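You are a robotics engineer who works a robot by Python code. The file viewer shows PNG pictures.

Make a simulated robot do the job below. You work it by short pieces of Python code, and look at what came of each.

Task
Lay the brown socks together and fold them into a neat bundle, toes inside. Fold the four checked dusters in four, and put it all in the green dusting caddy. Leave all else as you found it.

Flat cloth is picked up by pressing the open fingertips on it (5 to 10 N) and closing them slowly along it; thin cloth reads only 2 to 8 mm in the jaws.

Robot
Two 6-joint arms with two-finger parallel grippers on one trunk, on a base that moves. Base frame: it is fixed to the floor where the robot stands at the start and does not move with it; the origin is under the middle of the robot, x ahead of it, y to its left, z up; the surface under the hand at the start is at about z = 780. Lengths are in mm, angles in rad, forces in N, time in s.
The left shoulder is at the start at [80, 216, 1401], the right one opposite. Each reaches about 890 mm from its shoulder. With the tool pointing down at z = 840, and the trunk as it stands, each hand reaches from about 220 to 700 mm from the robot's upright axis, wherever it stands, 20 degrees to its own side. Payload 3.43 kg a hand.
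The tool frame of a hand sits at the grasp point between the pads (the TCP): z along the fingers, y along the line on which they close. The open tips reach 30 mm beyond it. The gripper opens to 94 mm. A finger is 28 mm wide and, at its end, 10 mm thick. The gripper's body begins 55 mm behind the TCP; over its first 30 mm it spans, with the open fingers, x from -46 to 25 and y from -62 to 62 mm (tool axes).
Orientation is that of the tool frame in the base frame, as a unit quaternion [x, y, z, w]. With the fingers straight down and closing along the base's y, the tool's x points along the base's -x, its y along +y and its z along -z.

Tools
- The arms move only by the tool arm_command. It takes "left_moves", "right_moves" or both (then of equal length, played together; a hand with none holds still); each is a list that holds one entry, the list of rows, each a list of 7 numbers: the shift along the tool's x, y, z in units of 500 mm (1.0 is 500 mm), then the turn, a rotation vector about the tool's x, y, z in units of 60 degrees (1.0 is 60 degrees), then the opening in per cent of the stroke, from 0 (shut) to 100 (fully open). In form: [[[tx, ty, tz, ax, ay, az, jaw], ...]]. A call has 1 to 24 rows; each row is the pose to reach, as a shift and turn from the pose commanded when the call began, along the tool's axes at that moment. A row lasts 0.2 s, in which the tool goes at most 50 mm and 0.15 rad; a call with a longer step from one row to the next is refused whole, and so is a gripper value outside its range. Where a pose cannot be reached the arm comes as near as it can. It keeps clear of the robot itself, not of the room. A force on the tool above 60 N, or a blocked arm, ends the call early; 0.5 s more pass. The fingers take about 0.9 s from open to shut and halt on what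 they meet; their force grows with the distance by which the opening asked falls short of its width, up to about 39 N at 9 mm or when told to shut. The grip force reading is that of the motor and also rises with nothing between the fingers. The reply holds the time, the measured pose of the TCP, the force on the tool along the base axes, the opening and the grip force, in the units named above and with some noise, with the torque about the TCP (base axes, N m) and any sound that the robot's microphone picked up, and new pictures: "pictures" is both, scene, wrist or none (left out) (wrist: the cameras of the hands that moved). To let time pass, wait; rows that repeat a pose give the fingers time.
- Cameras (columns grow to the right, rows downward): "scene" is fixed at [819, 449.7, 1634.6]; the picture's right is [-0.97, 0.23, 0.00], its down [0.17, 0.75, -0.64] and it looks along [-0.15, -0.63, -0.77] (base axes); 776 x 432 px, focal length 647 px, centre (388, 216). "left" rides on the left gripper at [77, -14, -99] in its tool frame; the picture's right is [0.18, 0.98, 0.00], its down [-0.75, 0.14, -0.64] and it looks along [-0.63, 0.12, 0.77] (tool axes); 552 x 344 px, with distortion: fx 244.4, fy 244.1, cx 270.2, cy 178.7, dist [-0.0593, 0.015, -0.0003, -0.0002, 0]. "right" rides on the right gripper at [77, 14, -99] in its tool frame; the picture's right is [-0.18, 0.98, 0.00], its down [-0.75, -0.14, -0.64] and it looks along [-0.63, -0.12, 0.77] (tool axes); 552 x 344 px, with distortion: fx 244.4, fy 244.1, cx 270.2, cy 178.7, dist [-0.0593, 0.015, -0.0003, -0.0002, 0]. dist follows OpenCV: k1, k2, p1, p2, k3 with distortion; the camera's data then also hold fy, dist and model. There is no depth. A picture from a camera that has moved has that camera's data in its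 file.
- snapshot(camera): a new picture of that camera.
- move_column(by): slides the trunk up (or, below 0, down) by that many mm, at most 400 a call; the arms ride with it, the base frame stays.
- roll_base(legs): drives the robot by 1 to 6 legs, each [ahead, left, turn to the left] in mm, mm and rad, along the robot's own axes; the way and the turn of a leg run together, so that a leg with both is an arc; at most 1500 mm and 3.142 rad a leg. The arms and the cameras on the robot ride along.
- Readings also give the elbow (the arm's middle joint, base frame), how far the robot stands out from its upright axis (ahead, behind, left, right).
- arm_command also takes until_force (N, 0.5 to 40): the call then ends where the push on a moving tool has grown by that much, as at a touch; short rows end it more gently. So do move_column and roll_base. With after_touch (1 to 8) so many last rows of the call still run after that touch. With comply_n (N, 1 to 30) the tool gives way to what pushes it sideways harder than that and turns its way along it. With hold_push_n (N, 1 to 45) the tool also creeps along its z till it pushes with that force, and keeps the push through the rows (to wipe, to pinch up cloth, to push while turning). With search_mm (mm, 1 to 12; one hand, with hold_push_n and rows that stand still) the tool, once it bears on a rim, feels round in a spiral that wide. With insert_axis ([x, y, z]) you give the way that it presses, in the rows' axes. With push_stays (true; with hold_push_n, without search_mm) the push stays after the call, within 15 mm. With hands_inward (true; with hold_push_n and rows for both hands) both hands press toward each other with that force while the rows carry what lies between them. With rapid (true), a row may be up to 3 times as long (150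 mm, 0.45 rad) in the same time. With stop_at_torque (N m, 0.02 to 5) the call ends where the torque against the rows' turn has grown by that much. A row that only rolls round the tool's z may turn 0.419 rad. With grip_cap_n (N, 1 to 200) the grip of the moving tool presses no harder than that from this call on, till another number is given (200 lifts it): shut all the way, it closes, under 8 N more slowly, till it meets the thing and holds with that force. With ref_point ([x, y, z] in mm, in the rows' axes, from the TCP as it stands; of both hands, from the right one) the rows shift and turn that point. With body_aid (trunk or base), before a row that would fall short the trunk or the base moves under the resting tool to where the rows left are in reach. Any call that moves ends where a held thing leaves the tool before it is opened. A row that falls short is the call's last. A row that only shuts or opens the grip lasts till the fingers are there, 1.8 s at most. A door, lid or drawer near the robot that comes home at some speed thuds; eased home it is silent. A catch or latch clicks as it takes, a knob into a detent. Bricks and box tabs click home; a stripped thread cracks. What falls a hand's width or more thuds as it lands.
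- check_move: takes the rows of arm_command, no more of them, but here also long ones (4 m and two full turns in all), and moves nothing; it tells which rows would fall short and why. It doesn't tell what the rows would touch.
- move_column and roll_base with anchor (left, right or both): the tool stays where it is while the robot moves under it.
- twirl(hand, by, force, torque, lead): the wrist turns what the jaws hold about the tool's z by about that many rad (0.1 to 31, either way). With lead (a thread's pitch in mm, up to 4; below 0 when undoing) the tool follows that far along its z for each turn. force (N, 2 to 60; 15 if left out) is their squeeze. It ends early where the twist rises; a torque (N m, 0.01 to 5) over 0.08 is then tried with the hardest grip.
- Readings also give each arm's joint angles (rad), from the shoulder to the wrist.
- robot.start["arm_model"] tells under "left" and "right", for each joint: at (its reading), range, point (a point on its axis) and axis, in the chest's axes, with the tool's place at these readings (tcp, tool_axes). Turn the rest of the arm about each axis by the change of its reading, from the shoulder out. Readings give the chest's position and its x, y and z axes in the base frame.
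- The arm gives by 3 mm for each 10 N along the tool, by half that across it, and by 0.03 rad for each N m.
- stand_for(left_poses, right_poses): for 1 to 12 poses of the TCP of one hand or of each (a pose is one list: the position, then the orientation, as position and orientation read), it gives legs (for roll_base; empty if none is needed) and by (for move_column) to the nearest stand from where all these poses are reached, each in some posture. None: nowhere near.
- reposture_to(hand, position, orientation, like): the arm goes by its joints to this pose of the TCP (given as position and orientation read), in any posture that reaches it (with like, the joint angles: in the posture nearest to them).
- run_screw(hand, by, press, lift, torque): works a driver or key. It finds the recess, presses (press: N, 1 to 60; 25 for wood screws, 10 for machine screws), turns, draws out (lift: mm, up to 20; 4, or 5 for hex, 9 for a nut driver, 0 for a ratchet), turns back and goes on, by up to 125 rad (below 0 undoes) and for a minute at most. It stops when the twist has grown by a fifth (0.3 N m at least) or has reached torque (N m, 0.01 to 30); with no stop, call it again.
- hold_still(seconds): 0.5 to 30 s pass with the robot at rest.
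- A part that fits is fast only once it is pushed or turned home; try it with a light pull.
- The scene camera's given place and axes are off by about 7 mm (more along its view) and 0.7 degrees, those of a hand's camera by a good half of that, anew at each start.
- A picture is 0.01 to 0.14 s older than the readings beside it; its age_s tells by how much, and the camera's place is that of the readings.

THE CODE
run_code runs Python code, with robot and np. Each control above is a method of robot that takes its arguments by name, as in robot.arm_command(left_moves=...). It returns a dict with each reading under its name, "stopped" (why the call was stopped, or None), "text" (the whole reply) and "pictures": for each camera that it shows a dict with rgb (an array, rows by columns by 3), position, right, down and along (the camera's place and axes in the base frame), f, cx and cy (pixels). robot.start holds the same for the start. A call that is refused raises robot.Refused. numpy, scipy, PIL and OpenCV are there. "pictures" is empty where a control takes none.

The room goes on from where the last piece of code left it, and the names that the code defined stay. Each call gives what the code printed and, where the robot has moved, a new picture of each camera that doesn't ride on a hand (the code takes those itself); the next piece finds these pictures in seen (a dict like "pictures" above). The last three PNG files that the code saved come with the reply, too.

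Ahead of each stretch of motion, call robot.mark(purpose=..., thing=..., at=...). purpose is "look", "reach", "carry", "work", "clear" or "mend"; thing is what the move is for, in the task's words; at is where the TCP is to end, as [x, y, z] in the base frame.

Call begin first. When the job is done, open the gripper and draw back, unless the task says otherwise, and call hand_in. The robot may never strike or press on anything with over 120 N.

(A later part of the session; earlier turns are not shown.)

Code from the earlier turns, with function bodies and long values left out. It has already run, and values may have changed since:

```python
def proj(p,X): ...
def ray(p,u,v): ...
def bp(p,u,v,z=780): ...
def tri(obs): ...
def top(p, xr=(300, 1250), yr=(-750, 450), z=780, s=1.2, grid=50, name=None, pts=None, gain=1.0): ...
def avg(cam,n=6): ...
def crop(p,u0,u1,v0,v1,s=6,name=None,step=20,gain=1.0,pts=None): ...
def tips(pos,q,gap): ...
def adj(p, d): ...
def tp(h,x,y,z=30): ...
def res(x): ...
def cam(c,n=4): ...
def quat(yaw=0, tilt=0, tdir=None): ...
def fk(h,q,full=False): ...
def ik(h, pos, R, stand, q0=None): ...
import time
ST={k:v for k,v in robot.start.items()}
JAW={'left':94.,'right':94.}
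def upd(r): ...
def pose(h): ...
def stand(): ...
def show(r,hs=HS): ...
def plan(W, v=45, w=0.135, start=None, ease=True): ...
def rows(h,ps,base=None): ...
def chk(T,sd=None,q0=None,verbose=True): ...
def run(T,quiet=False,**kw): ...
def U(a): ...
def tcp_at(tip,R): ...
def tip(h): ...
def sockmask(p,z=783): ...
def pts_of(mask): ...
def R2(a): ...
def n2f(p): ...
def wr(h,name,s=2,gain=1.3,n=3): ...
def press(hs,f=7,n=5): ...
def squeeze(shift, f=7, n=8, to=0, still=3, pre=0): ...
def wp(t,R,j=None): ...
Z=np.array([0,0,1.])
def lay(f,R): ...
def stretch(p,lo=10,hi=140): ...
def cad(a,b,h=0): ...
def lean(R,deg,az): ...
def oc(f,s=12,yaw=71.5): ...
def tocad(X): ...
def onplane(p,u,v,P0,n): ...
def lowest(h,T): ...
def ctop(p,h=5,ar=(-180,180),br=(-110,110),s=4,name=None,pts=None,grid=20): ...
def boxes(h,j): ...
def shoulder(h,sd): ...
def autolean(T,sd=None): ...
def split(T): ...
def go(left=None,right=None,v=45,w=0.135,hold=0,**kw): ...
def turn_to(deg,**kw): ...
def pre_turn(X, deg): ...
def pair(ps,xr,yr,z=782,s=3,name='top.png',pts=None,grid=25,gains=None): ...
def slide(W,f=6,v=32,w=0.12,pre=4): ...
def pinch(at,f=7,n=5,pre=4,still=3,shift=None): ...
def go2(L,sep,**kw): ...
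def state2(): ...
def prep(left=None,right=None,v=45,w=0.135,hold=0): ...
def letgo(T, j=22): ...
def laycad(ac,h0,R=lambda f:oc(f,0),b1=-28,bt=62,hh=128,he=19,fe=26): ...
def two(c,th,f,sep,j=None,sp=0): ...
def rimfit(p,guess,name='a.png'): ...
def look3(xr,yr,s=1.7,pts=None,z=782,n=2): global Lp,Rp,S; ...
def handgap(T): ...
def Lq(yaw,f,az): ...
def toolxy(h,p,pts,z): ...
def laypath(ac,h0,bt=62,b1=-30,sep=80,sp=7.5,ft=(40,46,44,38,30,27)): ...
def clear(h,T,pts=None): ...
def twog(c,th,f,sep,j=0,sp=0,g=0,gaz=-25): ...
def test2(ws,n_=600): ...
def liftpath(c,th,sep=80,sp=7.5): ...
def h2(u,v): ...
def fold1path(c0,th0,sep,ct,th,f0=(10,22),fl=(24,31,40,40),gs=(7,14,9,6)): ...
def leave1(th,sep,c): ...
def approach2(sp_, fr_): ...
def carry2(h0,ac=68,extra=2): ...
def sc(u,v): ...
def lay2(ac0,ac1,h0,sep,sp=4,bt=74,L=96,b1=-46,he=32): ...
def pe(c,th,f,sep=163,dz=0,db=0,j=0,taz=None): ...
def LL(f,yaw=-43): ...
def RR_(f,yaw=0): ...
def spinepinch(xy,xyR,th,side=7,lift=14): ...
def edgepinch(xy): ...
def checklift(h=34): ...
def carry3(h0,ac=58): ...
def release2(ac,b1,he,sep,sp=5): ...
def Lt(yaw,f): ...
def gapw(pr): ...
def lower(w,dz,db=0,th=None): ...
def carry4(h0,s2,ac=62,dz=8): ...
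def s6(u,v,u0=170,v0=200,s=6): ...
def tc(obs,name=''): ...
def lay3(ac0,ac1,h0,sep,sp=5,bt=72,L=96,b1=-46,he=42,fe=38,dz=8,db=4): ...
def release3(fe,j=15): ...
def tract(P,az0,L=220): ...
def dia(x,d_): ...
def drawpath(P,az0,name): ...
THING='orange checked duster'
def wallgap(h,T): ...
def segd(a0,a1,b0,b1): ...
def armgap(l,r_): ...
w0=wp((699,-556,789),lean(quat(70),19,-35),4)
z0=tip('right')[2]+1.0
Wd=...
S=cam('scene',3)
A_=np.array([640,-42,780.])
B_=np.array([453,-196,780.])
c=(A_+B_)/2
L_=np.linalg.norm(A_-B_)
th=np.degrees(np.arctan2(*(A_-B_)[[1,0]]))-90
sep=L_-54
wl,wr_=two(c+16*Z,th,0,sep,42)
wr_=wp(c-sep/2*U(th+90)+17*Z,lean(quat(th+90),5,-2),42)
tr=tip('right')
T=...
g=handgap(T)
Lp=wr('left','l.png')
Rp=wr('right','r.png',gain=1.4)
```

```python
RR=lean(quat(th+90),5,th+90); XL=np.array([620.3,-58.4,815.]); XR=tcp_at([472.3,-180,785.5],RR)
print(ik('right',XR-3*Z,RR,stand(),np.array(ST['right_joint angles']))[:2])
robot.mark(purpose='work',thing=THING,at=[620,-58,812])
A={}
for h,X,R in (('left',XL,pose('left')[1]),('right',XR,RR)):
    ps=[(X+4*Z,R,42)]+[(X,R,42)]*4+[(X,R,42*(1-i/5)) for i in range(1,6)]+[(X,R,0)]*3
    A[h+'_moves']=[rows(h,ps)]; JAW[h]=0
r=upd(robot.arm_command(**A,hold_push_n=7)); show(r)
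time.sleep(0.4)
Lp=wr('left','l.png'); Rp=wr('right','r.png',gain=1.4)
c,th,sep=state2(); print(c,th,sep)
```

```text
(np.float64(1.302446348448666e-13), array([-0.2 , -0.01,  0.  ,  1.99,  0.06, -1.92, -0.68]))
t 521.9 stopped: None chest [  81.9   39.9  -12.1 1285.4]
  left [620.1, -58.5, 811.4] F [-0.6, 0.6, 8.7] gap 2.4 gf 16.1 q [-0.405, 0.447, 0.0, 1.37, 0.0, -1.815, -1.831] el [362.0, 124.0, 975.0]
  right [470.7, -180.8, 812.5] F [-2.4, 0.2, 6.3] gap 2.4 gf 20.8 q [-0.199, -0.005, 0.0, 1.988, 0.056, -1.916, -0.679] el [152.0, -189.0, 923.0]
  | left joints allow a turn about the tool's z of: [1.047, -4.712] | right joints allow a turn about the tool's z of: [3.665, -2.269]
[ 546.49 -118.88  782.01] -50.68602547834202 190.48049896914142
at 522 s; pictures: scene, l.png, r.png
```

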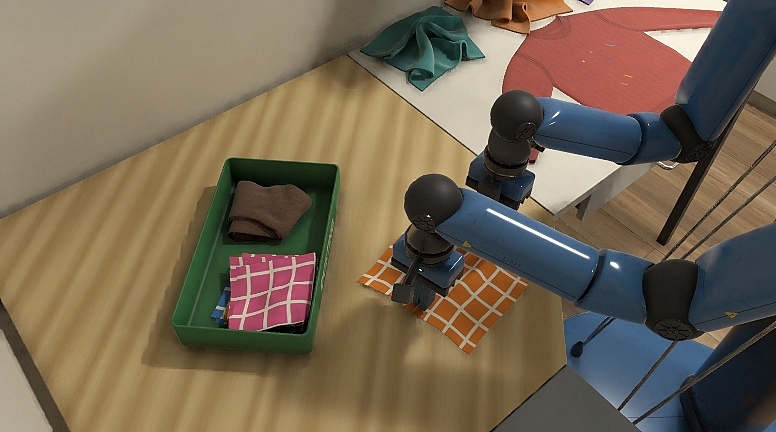

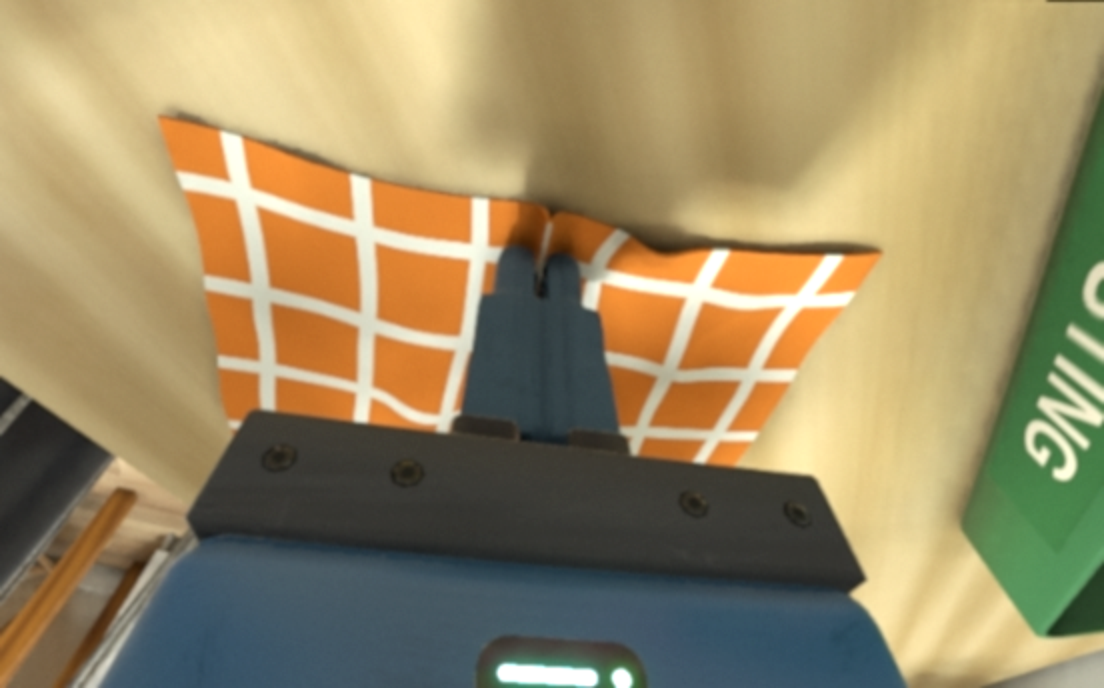

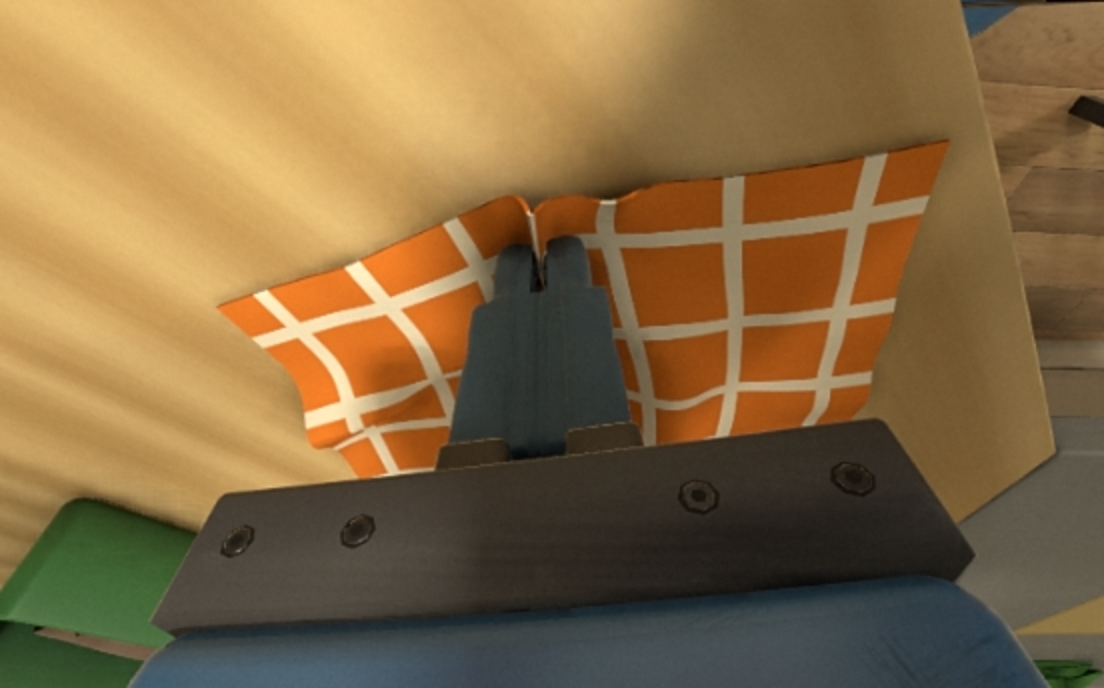

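```python
ws=fold1path(c,th,sep,(640,-185),-48,gs=(9,16,9,6))
robot.mark(purpose='work',thing=THING,at=list(map(float,ws[2][0][0])))
T=prep(left=[w[0] for w in ws[:3]],right=[w[1] for w in ws[:3]],v=[24,32,32],w=0.11)
print(handgap(T))
run(T); time.sleep(0.7)
Lp=wr('left','l.png'); Rp=wr('right','r.png',gain=1.6)
S=cam('scene',3); crop(S,280,560,120,380,s=4,name='c.png',step=0,gain=1.3)
```

```text
left 10 rows; worst ik 0.0 at 0 last 0.0 min elbow z 943 max dq 0.14 end q [-0.39  0.5   0.    1.6   0.04 -1.55 -1.82]
right 10 rows; worst ik 0.0 at 1 last 0.0 min elbow z 921 max dq 0.1 end q [-0.25  0.16  0.    2.12 -0.36 -1.83 -0.85]
   left rim (81.3, 'fing', 9) low (858.4, 'carr', 0)
   right rim (148.0, 'fing', 9) low (857.4, 'carr', 0)
(89.3, 'wrist', 3)
t 524.4 stopped: None chest [  83.4   39.4  -12.1 1285.2]
  left [702.0, -112.7, 933.7] F [-1.3, -2.6, 0.1] gap 2.4 gf 16.0 q [-0.382, 0.494, 0.0, 1.597, 0.049, -1.548, -1.829] el [376.0, 119.0, 984.0]
  right [558.5, -243.0, 935.1] F [-1.8, -0.1, -0.3] gap 2.4 gf 20.3 q [-0.244, 0.154, 0.0, 2.121, -0.358, -1.82, -0.846] el [208.0, -185.0, 933.0]
  | left joints allow a turn about the tool's z of: [1.047, -4.712] | right joints allow a turn about the tool's z of: [3.84, -2.094]
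at 526 s; pictures: scene, l.png, r.png, c.png
```

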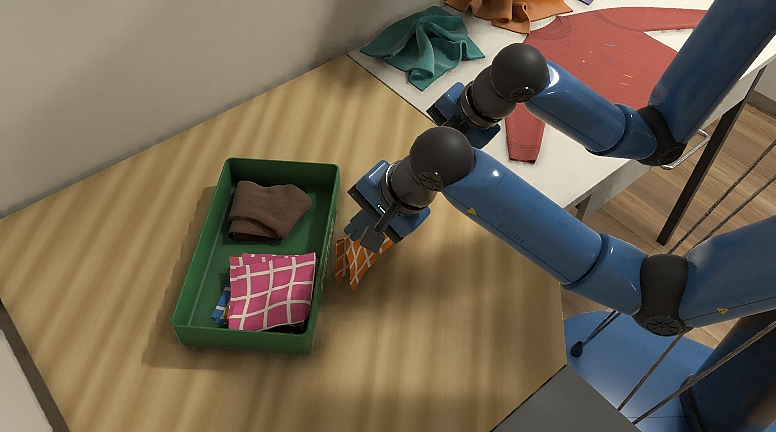

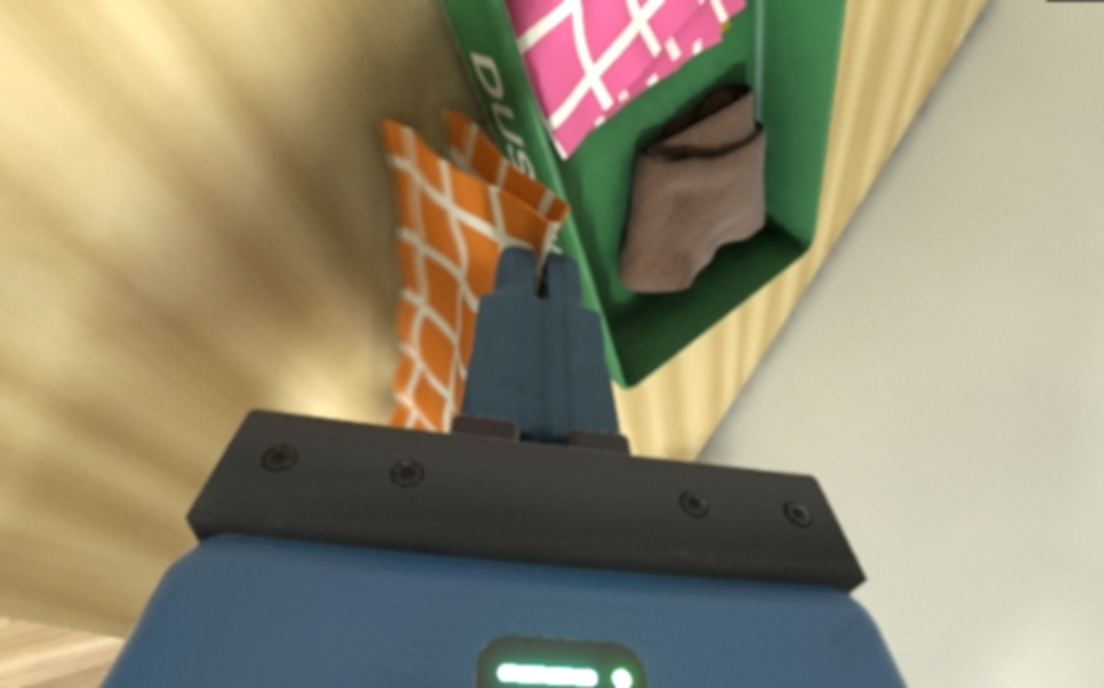

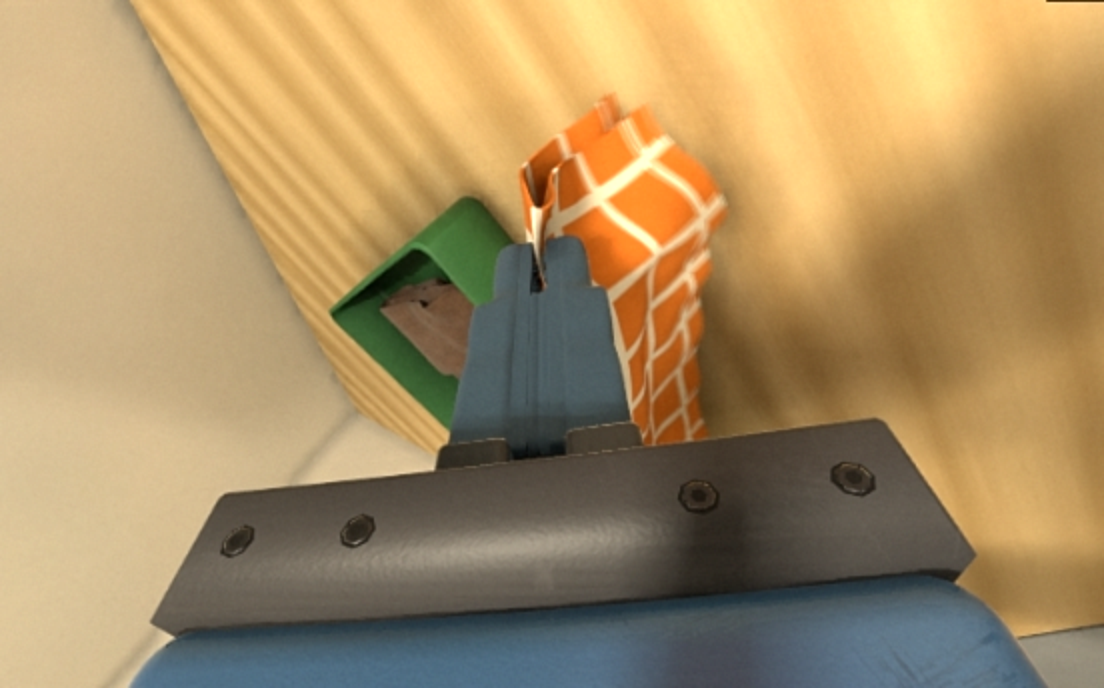

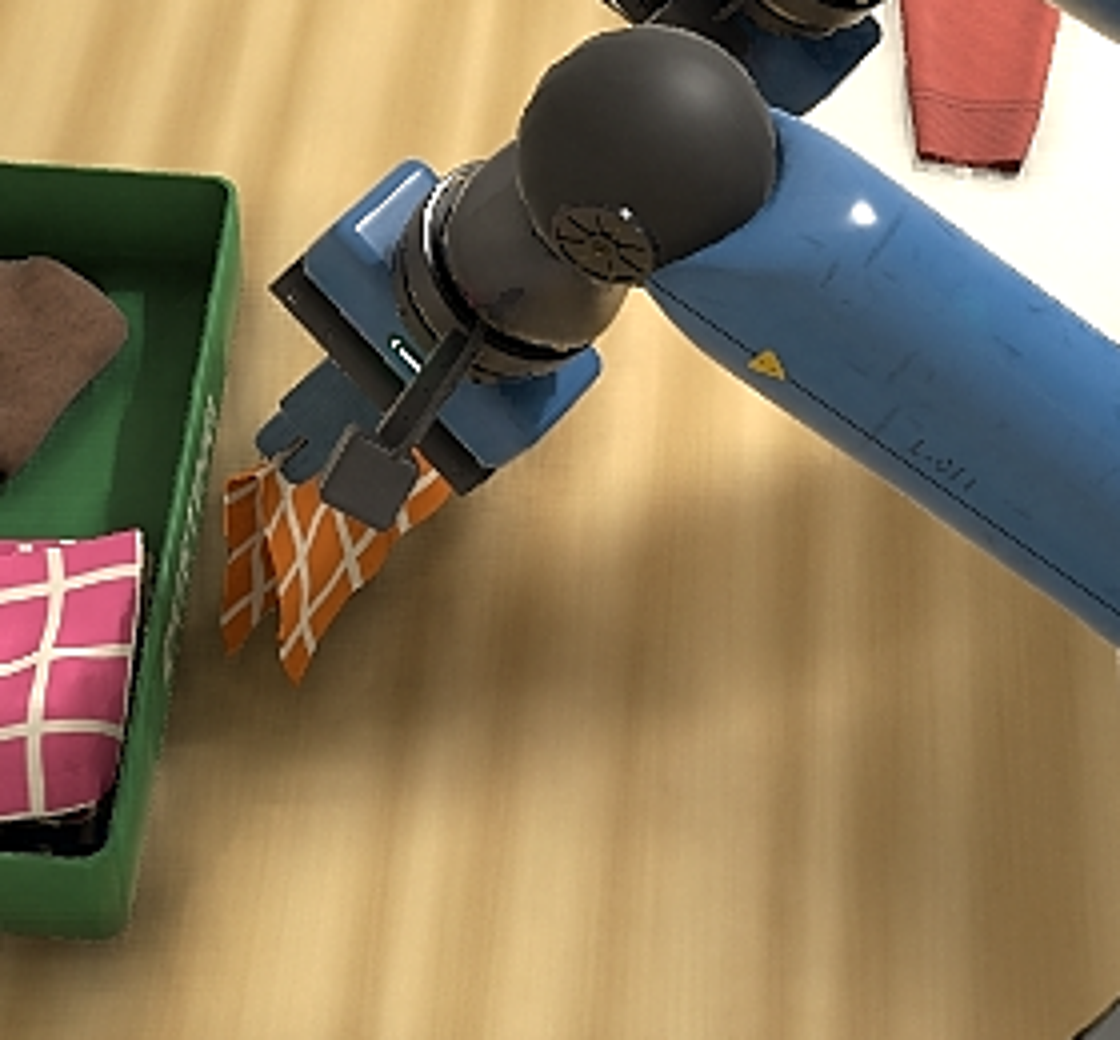

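```python
time.sleep(1.0)
Lp=wr('left','l.png'); Rp=wr('right','r.png',gain=1.6)
S=cam('scene',3); crop(S,280,560,120,380,s=4,name='c.png',step=0,gain=1.3)
```

```text
at 526 s; pictures: l.png, r.png, c.png
```

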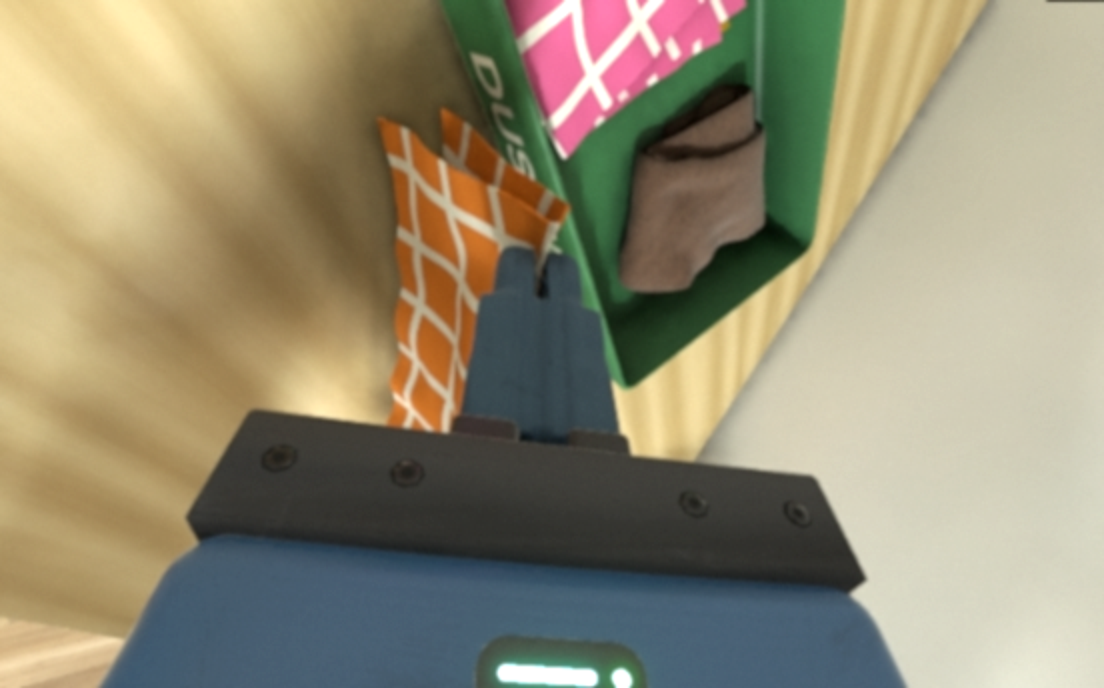

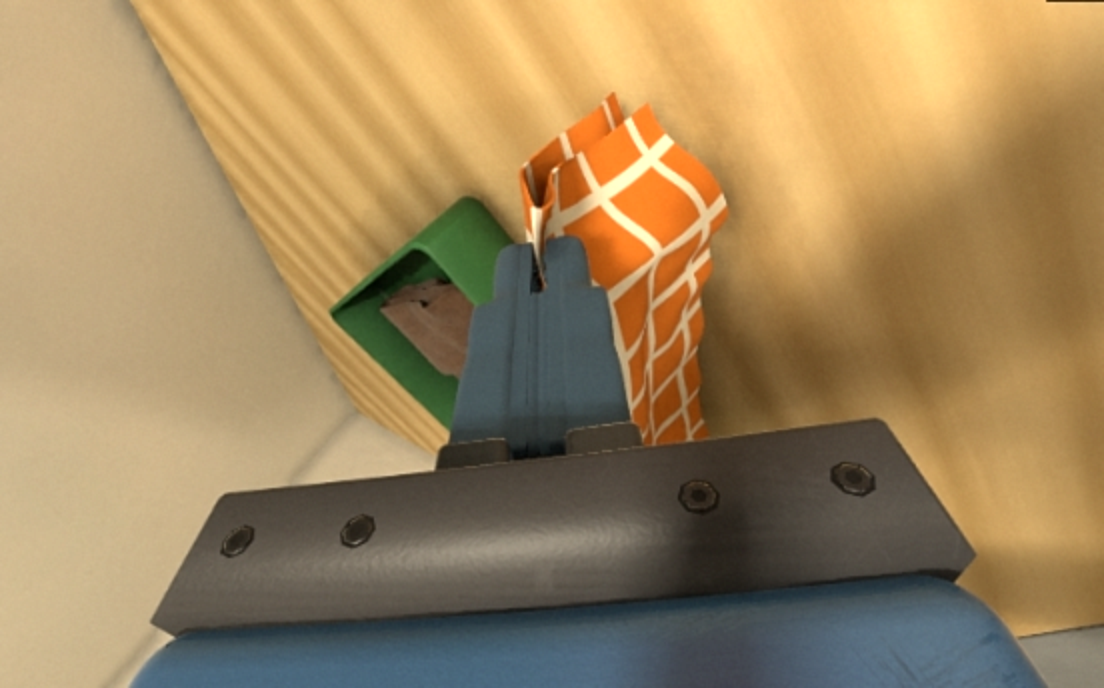

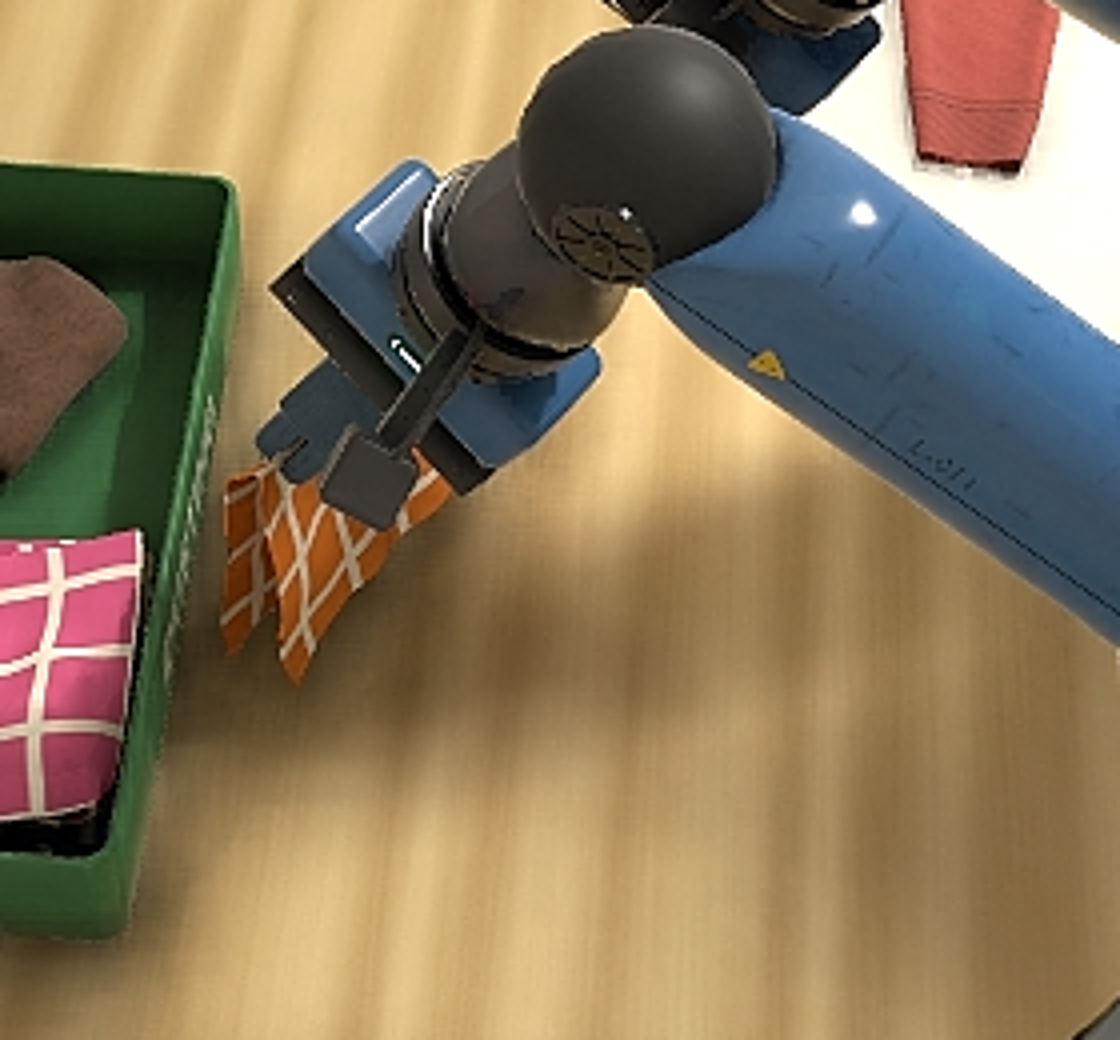

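```python
robot.mark(purpose='work',thing=THING,at=list(map(float,ws[-1][0][0])))
T=prep(left=[w[0] for w in ws[3:]],right=[w[1] for w in ws[3:]],v=28,w=0.11); print(handgap(T))
r=run(T); assert not r['stopped']
c,th,sep=state2(); print(c,th,sep)
wl=leave1(th,sep,c)
robot.mark(purpose='clear',thing=THING,at=list(map(float,wl[-1][0][0])))
T=prep(left=[w[0] for w in wl],right=[w[1] for w in wl],v=[14,28],w=0.11)
run(letgo(T,15)); time.sleep(0.4)
look3((440,780),(-300,40),s=1.5,z=785)
Lp=wr('left','l.png'); Rp=wr('right','r.png',gain=1.6)
```

```text
left 8 rows; worst ik 0.0 at 7 last 0.0 min elbow z 923 max dq 0.11 end q [-0.22 -0.01  0.    1.84  0.28 -1.19 -1.99]
right 8 rows; worst ik 0.0 at 7 last 0.0 min elbow z 921 max dq 0.11 end q [-0.71 -0.14  0.    1.98 -0.68 -1.63 -0.35]
   left rim (63.0, 'fing', 1) low (815.3, 'body', 7)
   right rim (143.2, 'fing', 0) low (815.3, 'body', 7)
(91.7, 'wrist', 1)
t 528.4 stopped: None chest [  83.5   39.3  -12.1 1285.2]
  left [612.3, -12.2, 812.9] F [-0.1, -3.1, -0.9] gap 2.4 gf 16.8 q [-0.227, -0.009, 0.0, 1.845, 0.269, -1.19, -1.983] el [237.0, 219.0, 923.0]
  right [469.9, -139.9, 812.6] F [0.2, -0.1, 0.8] gap 2.4 gf 20.3 q [-0.714, -0.138, 0.0, 1.979, -0.675, -1.632, -0.344] el [105.0, -195.0, 921.0]
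  | left joints allow a turn about the tool's z of: [0.873, -4.887] | right joints allow a turn about the tool's z of: [3.316, -2.618]
[554.03 -90.3  789.73] -48.111547077196015 191.26531329561078
left 4 rows; worst ik 0.0 at 2 last 0.0 min elbow z 922 max dq 0.19 end q [-0.22  0.02  0.    2.    0.21 -1.51 -1.94]
right 4 rows; worst ik 0.0 at 3 last 0.0 min elbow z 921 max dq 0.11 end q [-0.73 -0.1   0.    2.13 -0.57 -1.85 -0.43]
   left rim (150.6, 'fing', 0) low (817.5, 'body', 0)
   right rim (245.1, 'fing', 0) low (817.2, 'body', 0)
t 530.6 stopped: None chest [  83.6   39.2  -12.1 1285.2]
  left [595.1, 8.5, 856.9] F [-0.7, -3.0, -0.2] gap 24.5 gf 0.0 q [-0.218, 0.024, 0.0, 2.004, 0.213, -1.508, -1.936] el [248.0, 215.0, 924.0]
  right [451.9, -119.7, 857.1] F [0.7, -0.4, -0.1] gap 24.5 gf 0.0 q [-0.731, -0.094, 0.0, 2.131, -0.576, -1.861, -0.435] el [119.0, -187.0, 921.0]
  | left joints allow a turn about the tool's z of: [1.047, -4.887] | right joints allow a turn about the tool's z of: [3.316, -2.443]
at 531 s; pictures: scene, top.png, l.png, r.png
```

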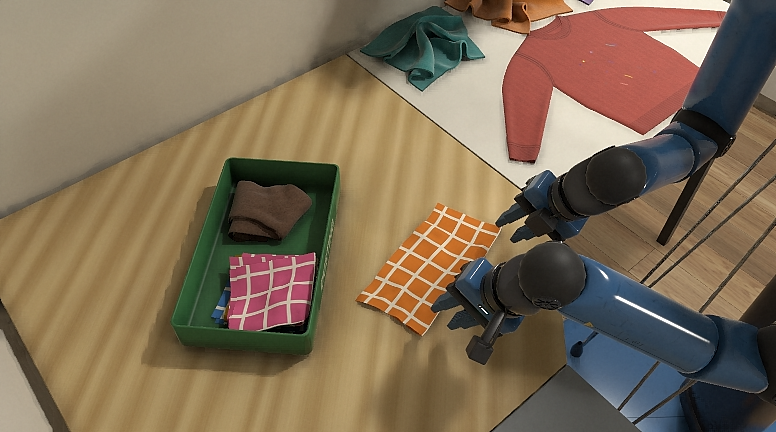

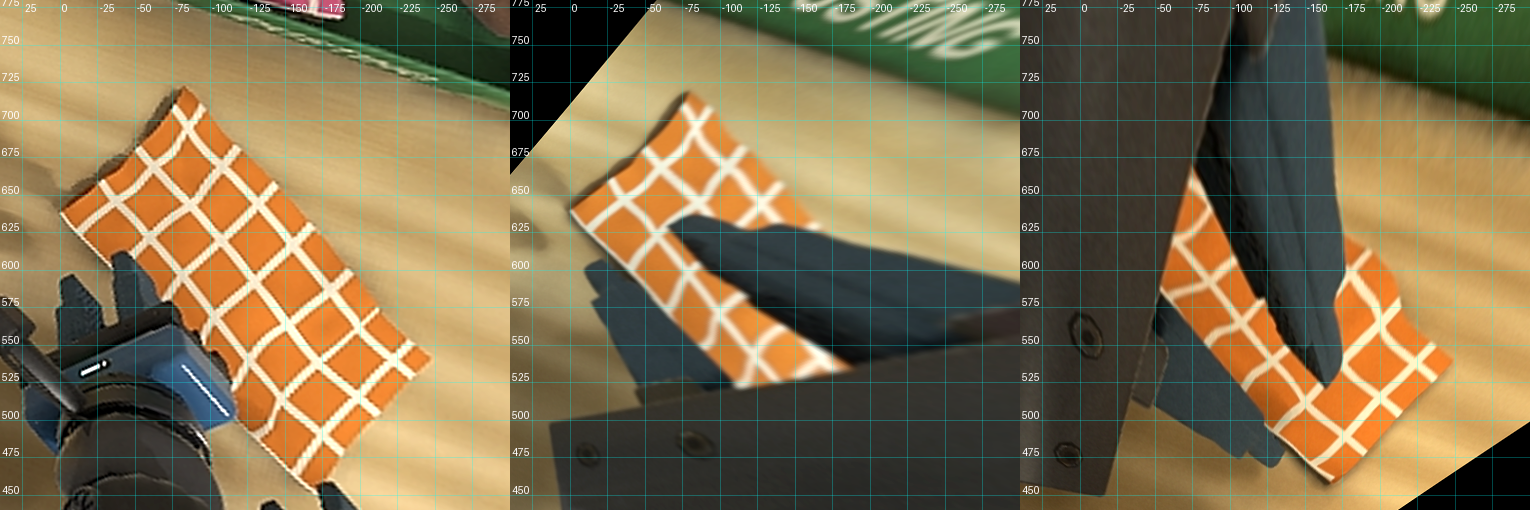

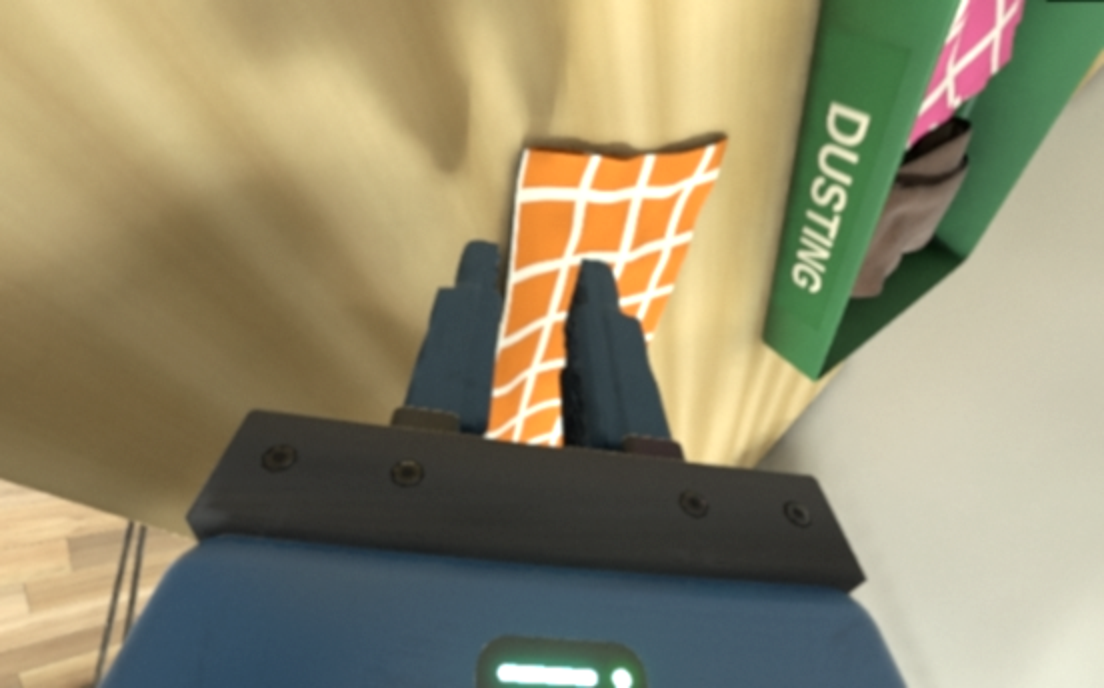

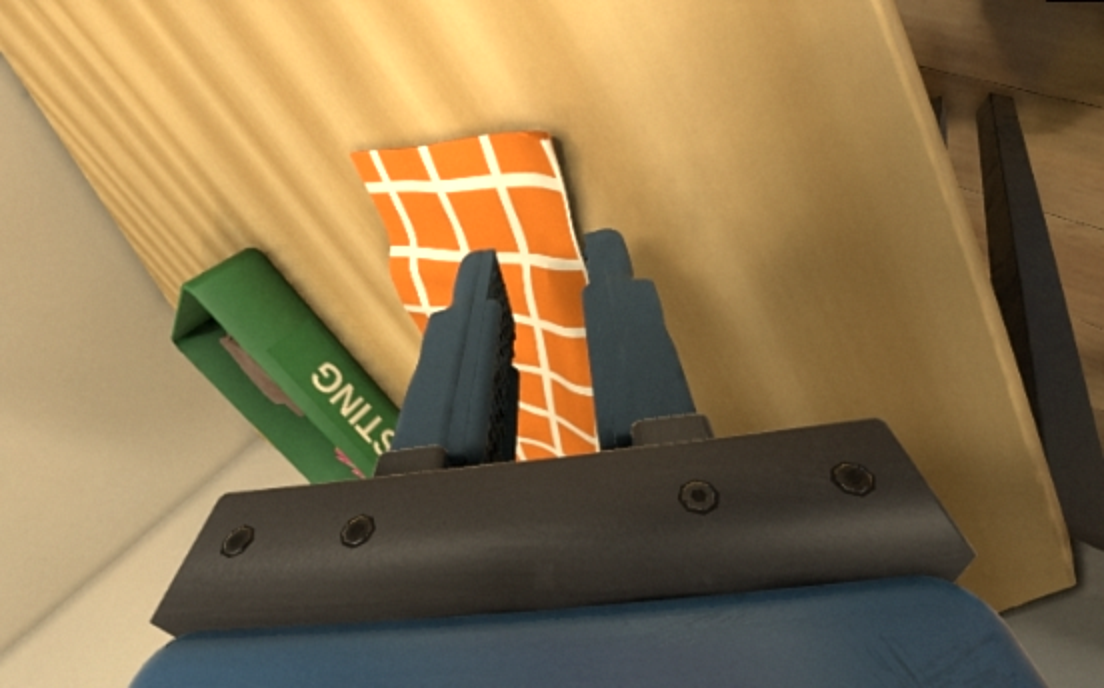

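```python
T,th2,d2=approach2((554,-83),(630,-171))
robot.mark(purpose='reach',thing=THING,at=list(map(float,T['left'][-1][0])))
run(T); time.sleep(0.4)
Lp=wr('left','l.png'); Rp=wr('right','r.png',gain=1.6)
pair([Lp,Rp],(500,680),(-220,-40),z=785,s=3.5,pts=[tip('left'),tip('right')],gains=[1.1,1.5])
print(tip('left'),tip('right'))
```

```text
left 13 rows; worst ik 0.0 at 0 last 0.0 min elbow z 924 max dq 0.17 end q [-0.53  0.36  0.    1.56  0.   -1.89 -0.12]
right 13 rows; worst ik 0.0 at 5 last 0.0 min elbow z 921 max dq 0.2 end q [-0.24  0.48  0.    1.38  0.04 -1.89 -2.24]
   left rim (159.1, 'body', 12) low (863.4, 'carr', 12)
   right rim (69.0, 'cam', 12) low (869.0, 'carr', 12)
(10.1, 'wrist', 12) 40.81508387488159
t 533.8 stopped: None chest [  83.6   39.2  -12.1 1285.2]
  left [559.4, -89.7, 825.7] F [-0.4, 0.5, -0.2] gap 49.3 gf 0.0 q [-0.529, 0.356, 0.0, 1.56, 0.005, -1.887, -0.113] el [325.0, 125.0, 959.0]
  right [625.9, -166.6, 831.4] F [-1.0, -0.3, 1.3] gap 50.7 gf 0.0 q [-0.237, 0.482, 0.0, 1.379, 0.042, -1.888, -2.243] el [317.0, -183.0, 981.0]
  | left joints allow a turn about the tool's z of: [2.793, -2.967] | right joints allow a turn about the tool's z of: [2.443, -0.698]
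[559.94 -90.41 795.71] [ 625.06 -165.42  801.44]
at 534 s; pictures: scene, l.png, r.png, top.png
```

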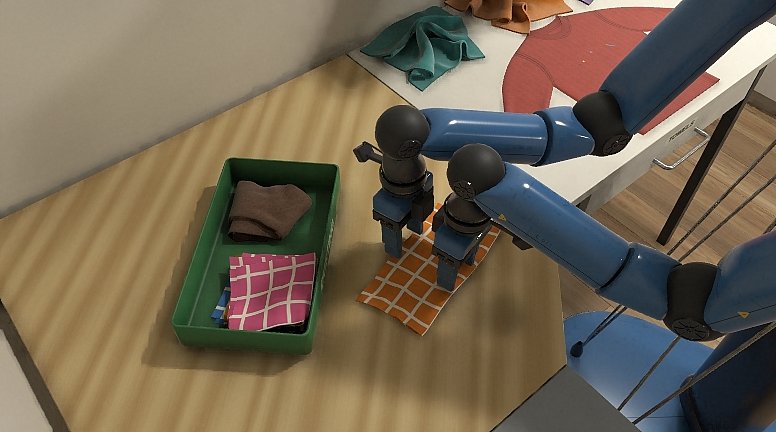

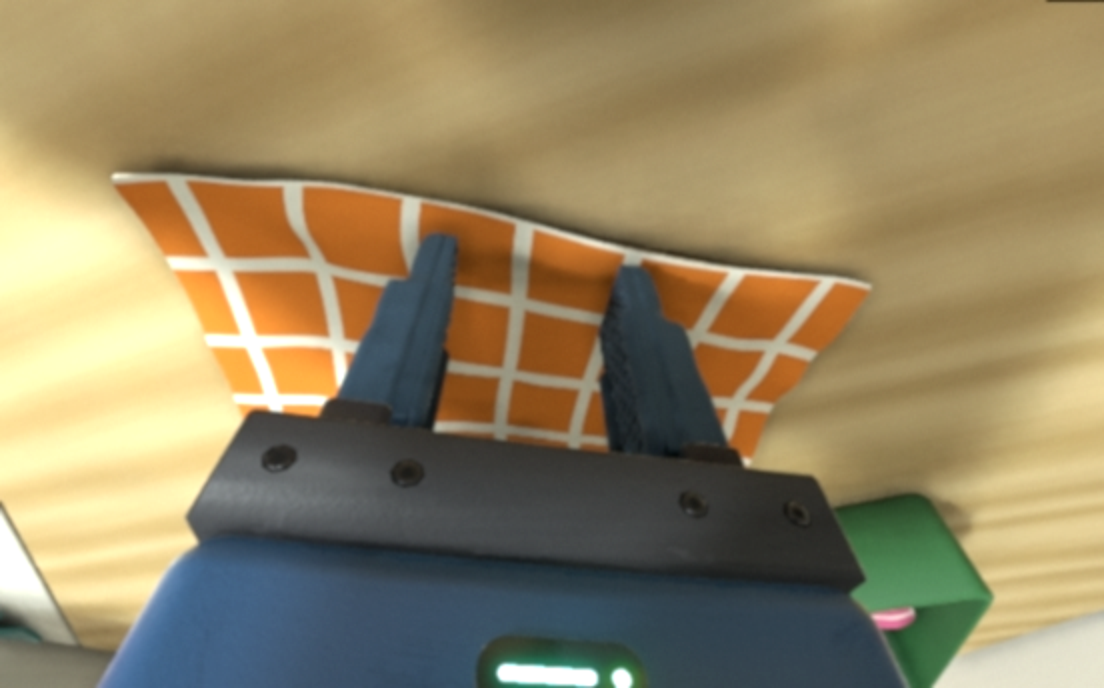

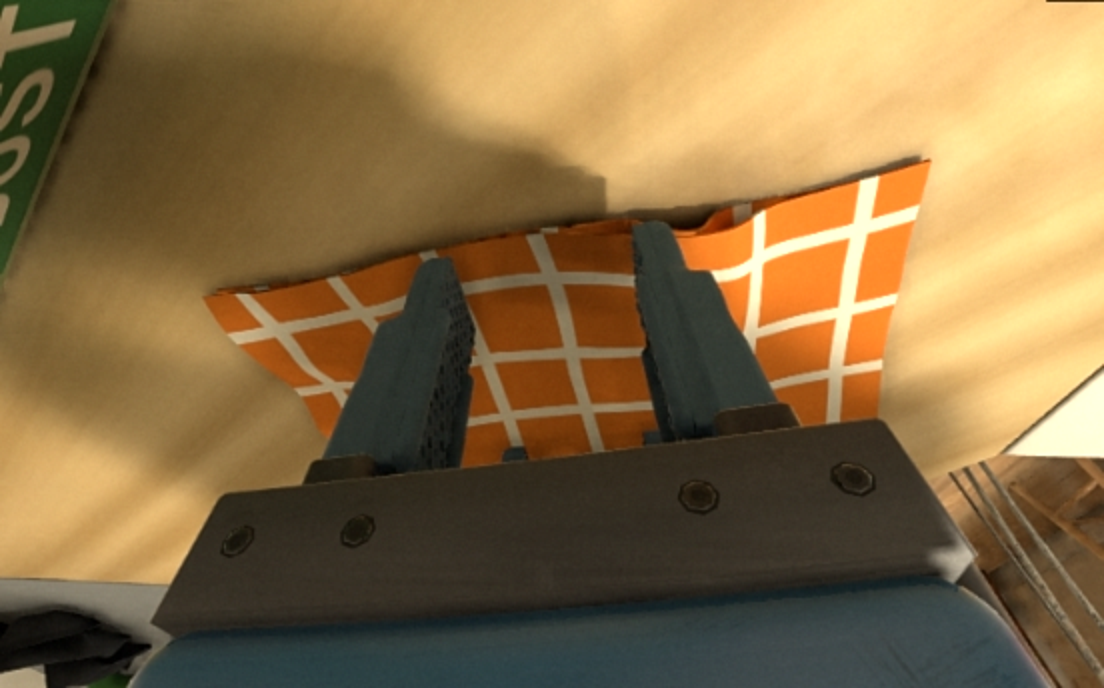

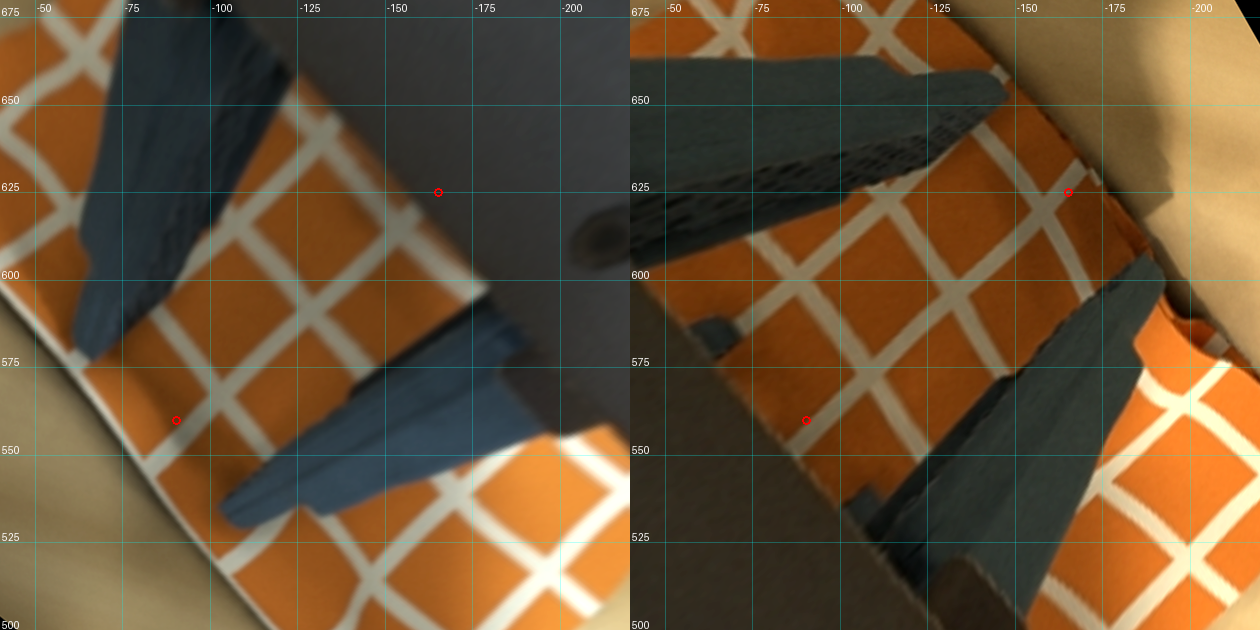

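```python
r=spinepinch((550.8,-86.8),(613.5,-152),th2,side=7,lift=14)
time.sleep(0.4)
Lp=wr('left','l.png'); Rp=wr('right','r.png',gain=1.6)
print(tip('left'),tip('right'))
S=cam('scene',4); crop(S,360,480,190,340,s=7,name='c.png',step=0,gain=1.4)
```

```text
t 543.0 stopped: None chest [  82.8   39.9  -12.1 1285.2]
  left [551.3, -87.1, 812.0] F [1.8, 1.3, 9.3] gap 5.1 gf 5.6 q [-0.538, 0.323, 0.0, 1.562, 0.002, -1.85, -0.106] el [317.0, 131.0, 954.0]
  | left joints allow a turn about the tool's z of: [2.793, -2.967]
left 4 rows; worst ik 0.0 at 1 last 0.0 min elbow z 940 max dq 0.07 end q [-0.48  0.22  0.    1.73  0.12 -1.74 -0.13]
right 4 rows; worst ik 0.0 at 0 last 0.0 min elbow z 972 max dq 0.04 end q [-0.28  0.43  0.    1.43  0.01 -1.87 -2.21]
   left rim (166.8, 'body', 0) low (849.5, 'carr', 0)
   right rim (70.5, 'cam', 0) low (859.8, 'carr', 3)
(14.7, 'back', 1)
t 544.1 stopped: None chest [  83.4   39.5  -12.1 1285.2]
  left [549.4, -80.7, 821.8] F [0.6, -1.5, -1.3] gap 3.1 gf 38.6 q [-0.476, 0.22, 0.0, 1.726, 0.127, -1.745, -0.131] el [296.0, 160.9, 940.0]
  right [613.4, -152.1, 821.8] F [0.9, -1.2, 0.0] gap 50.7 gf 0.1 q [-0.279, 0.428, 0.0, 1.436, 0.009, -1.866, -2.208] el [300.0, -175.0, 971.0]
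  | left joints allow a turn about the tool's z of: [2.793, -2.443] | right joints allow a turn about the tool's z of: [5.061, -0.698]
[551.56 -87.31 792.62] [ 613.37 -151.89  791.8 ]
at 544 s; pictures: scene, l.png, r.png, c.png
```

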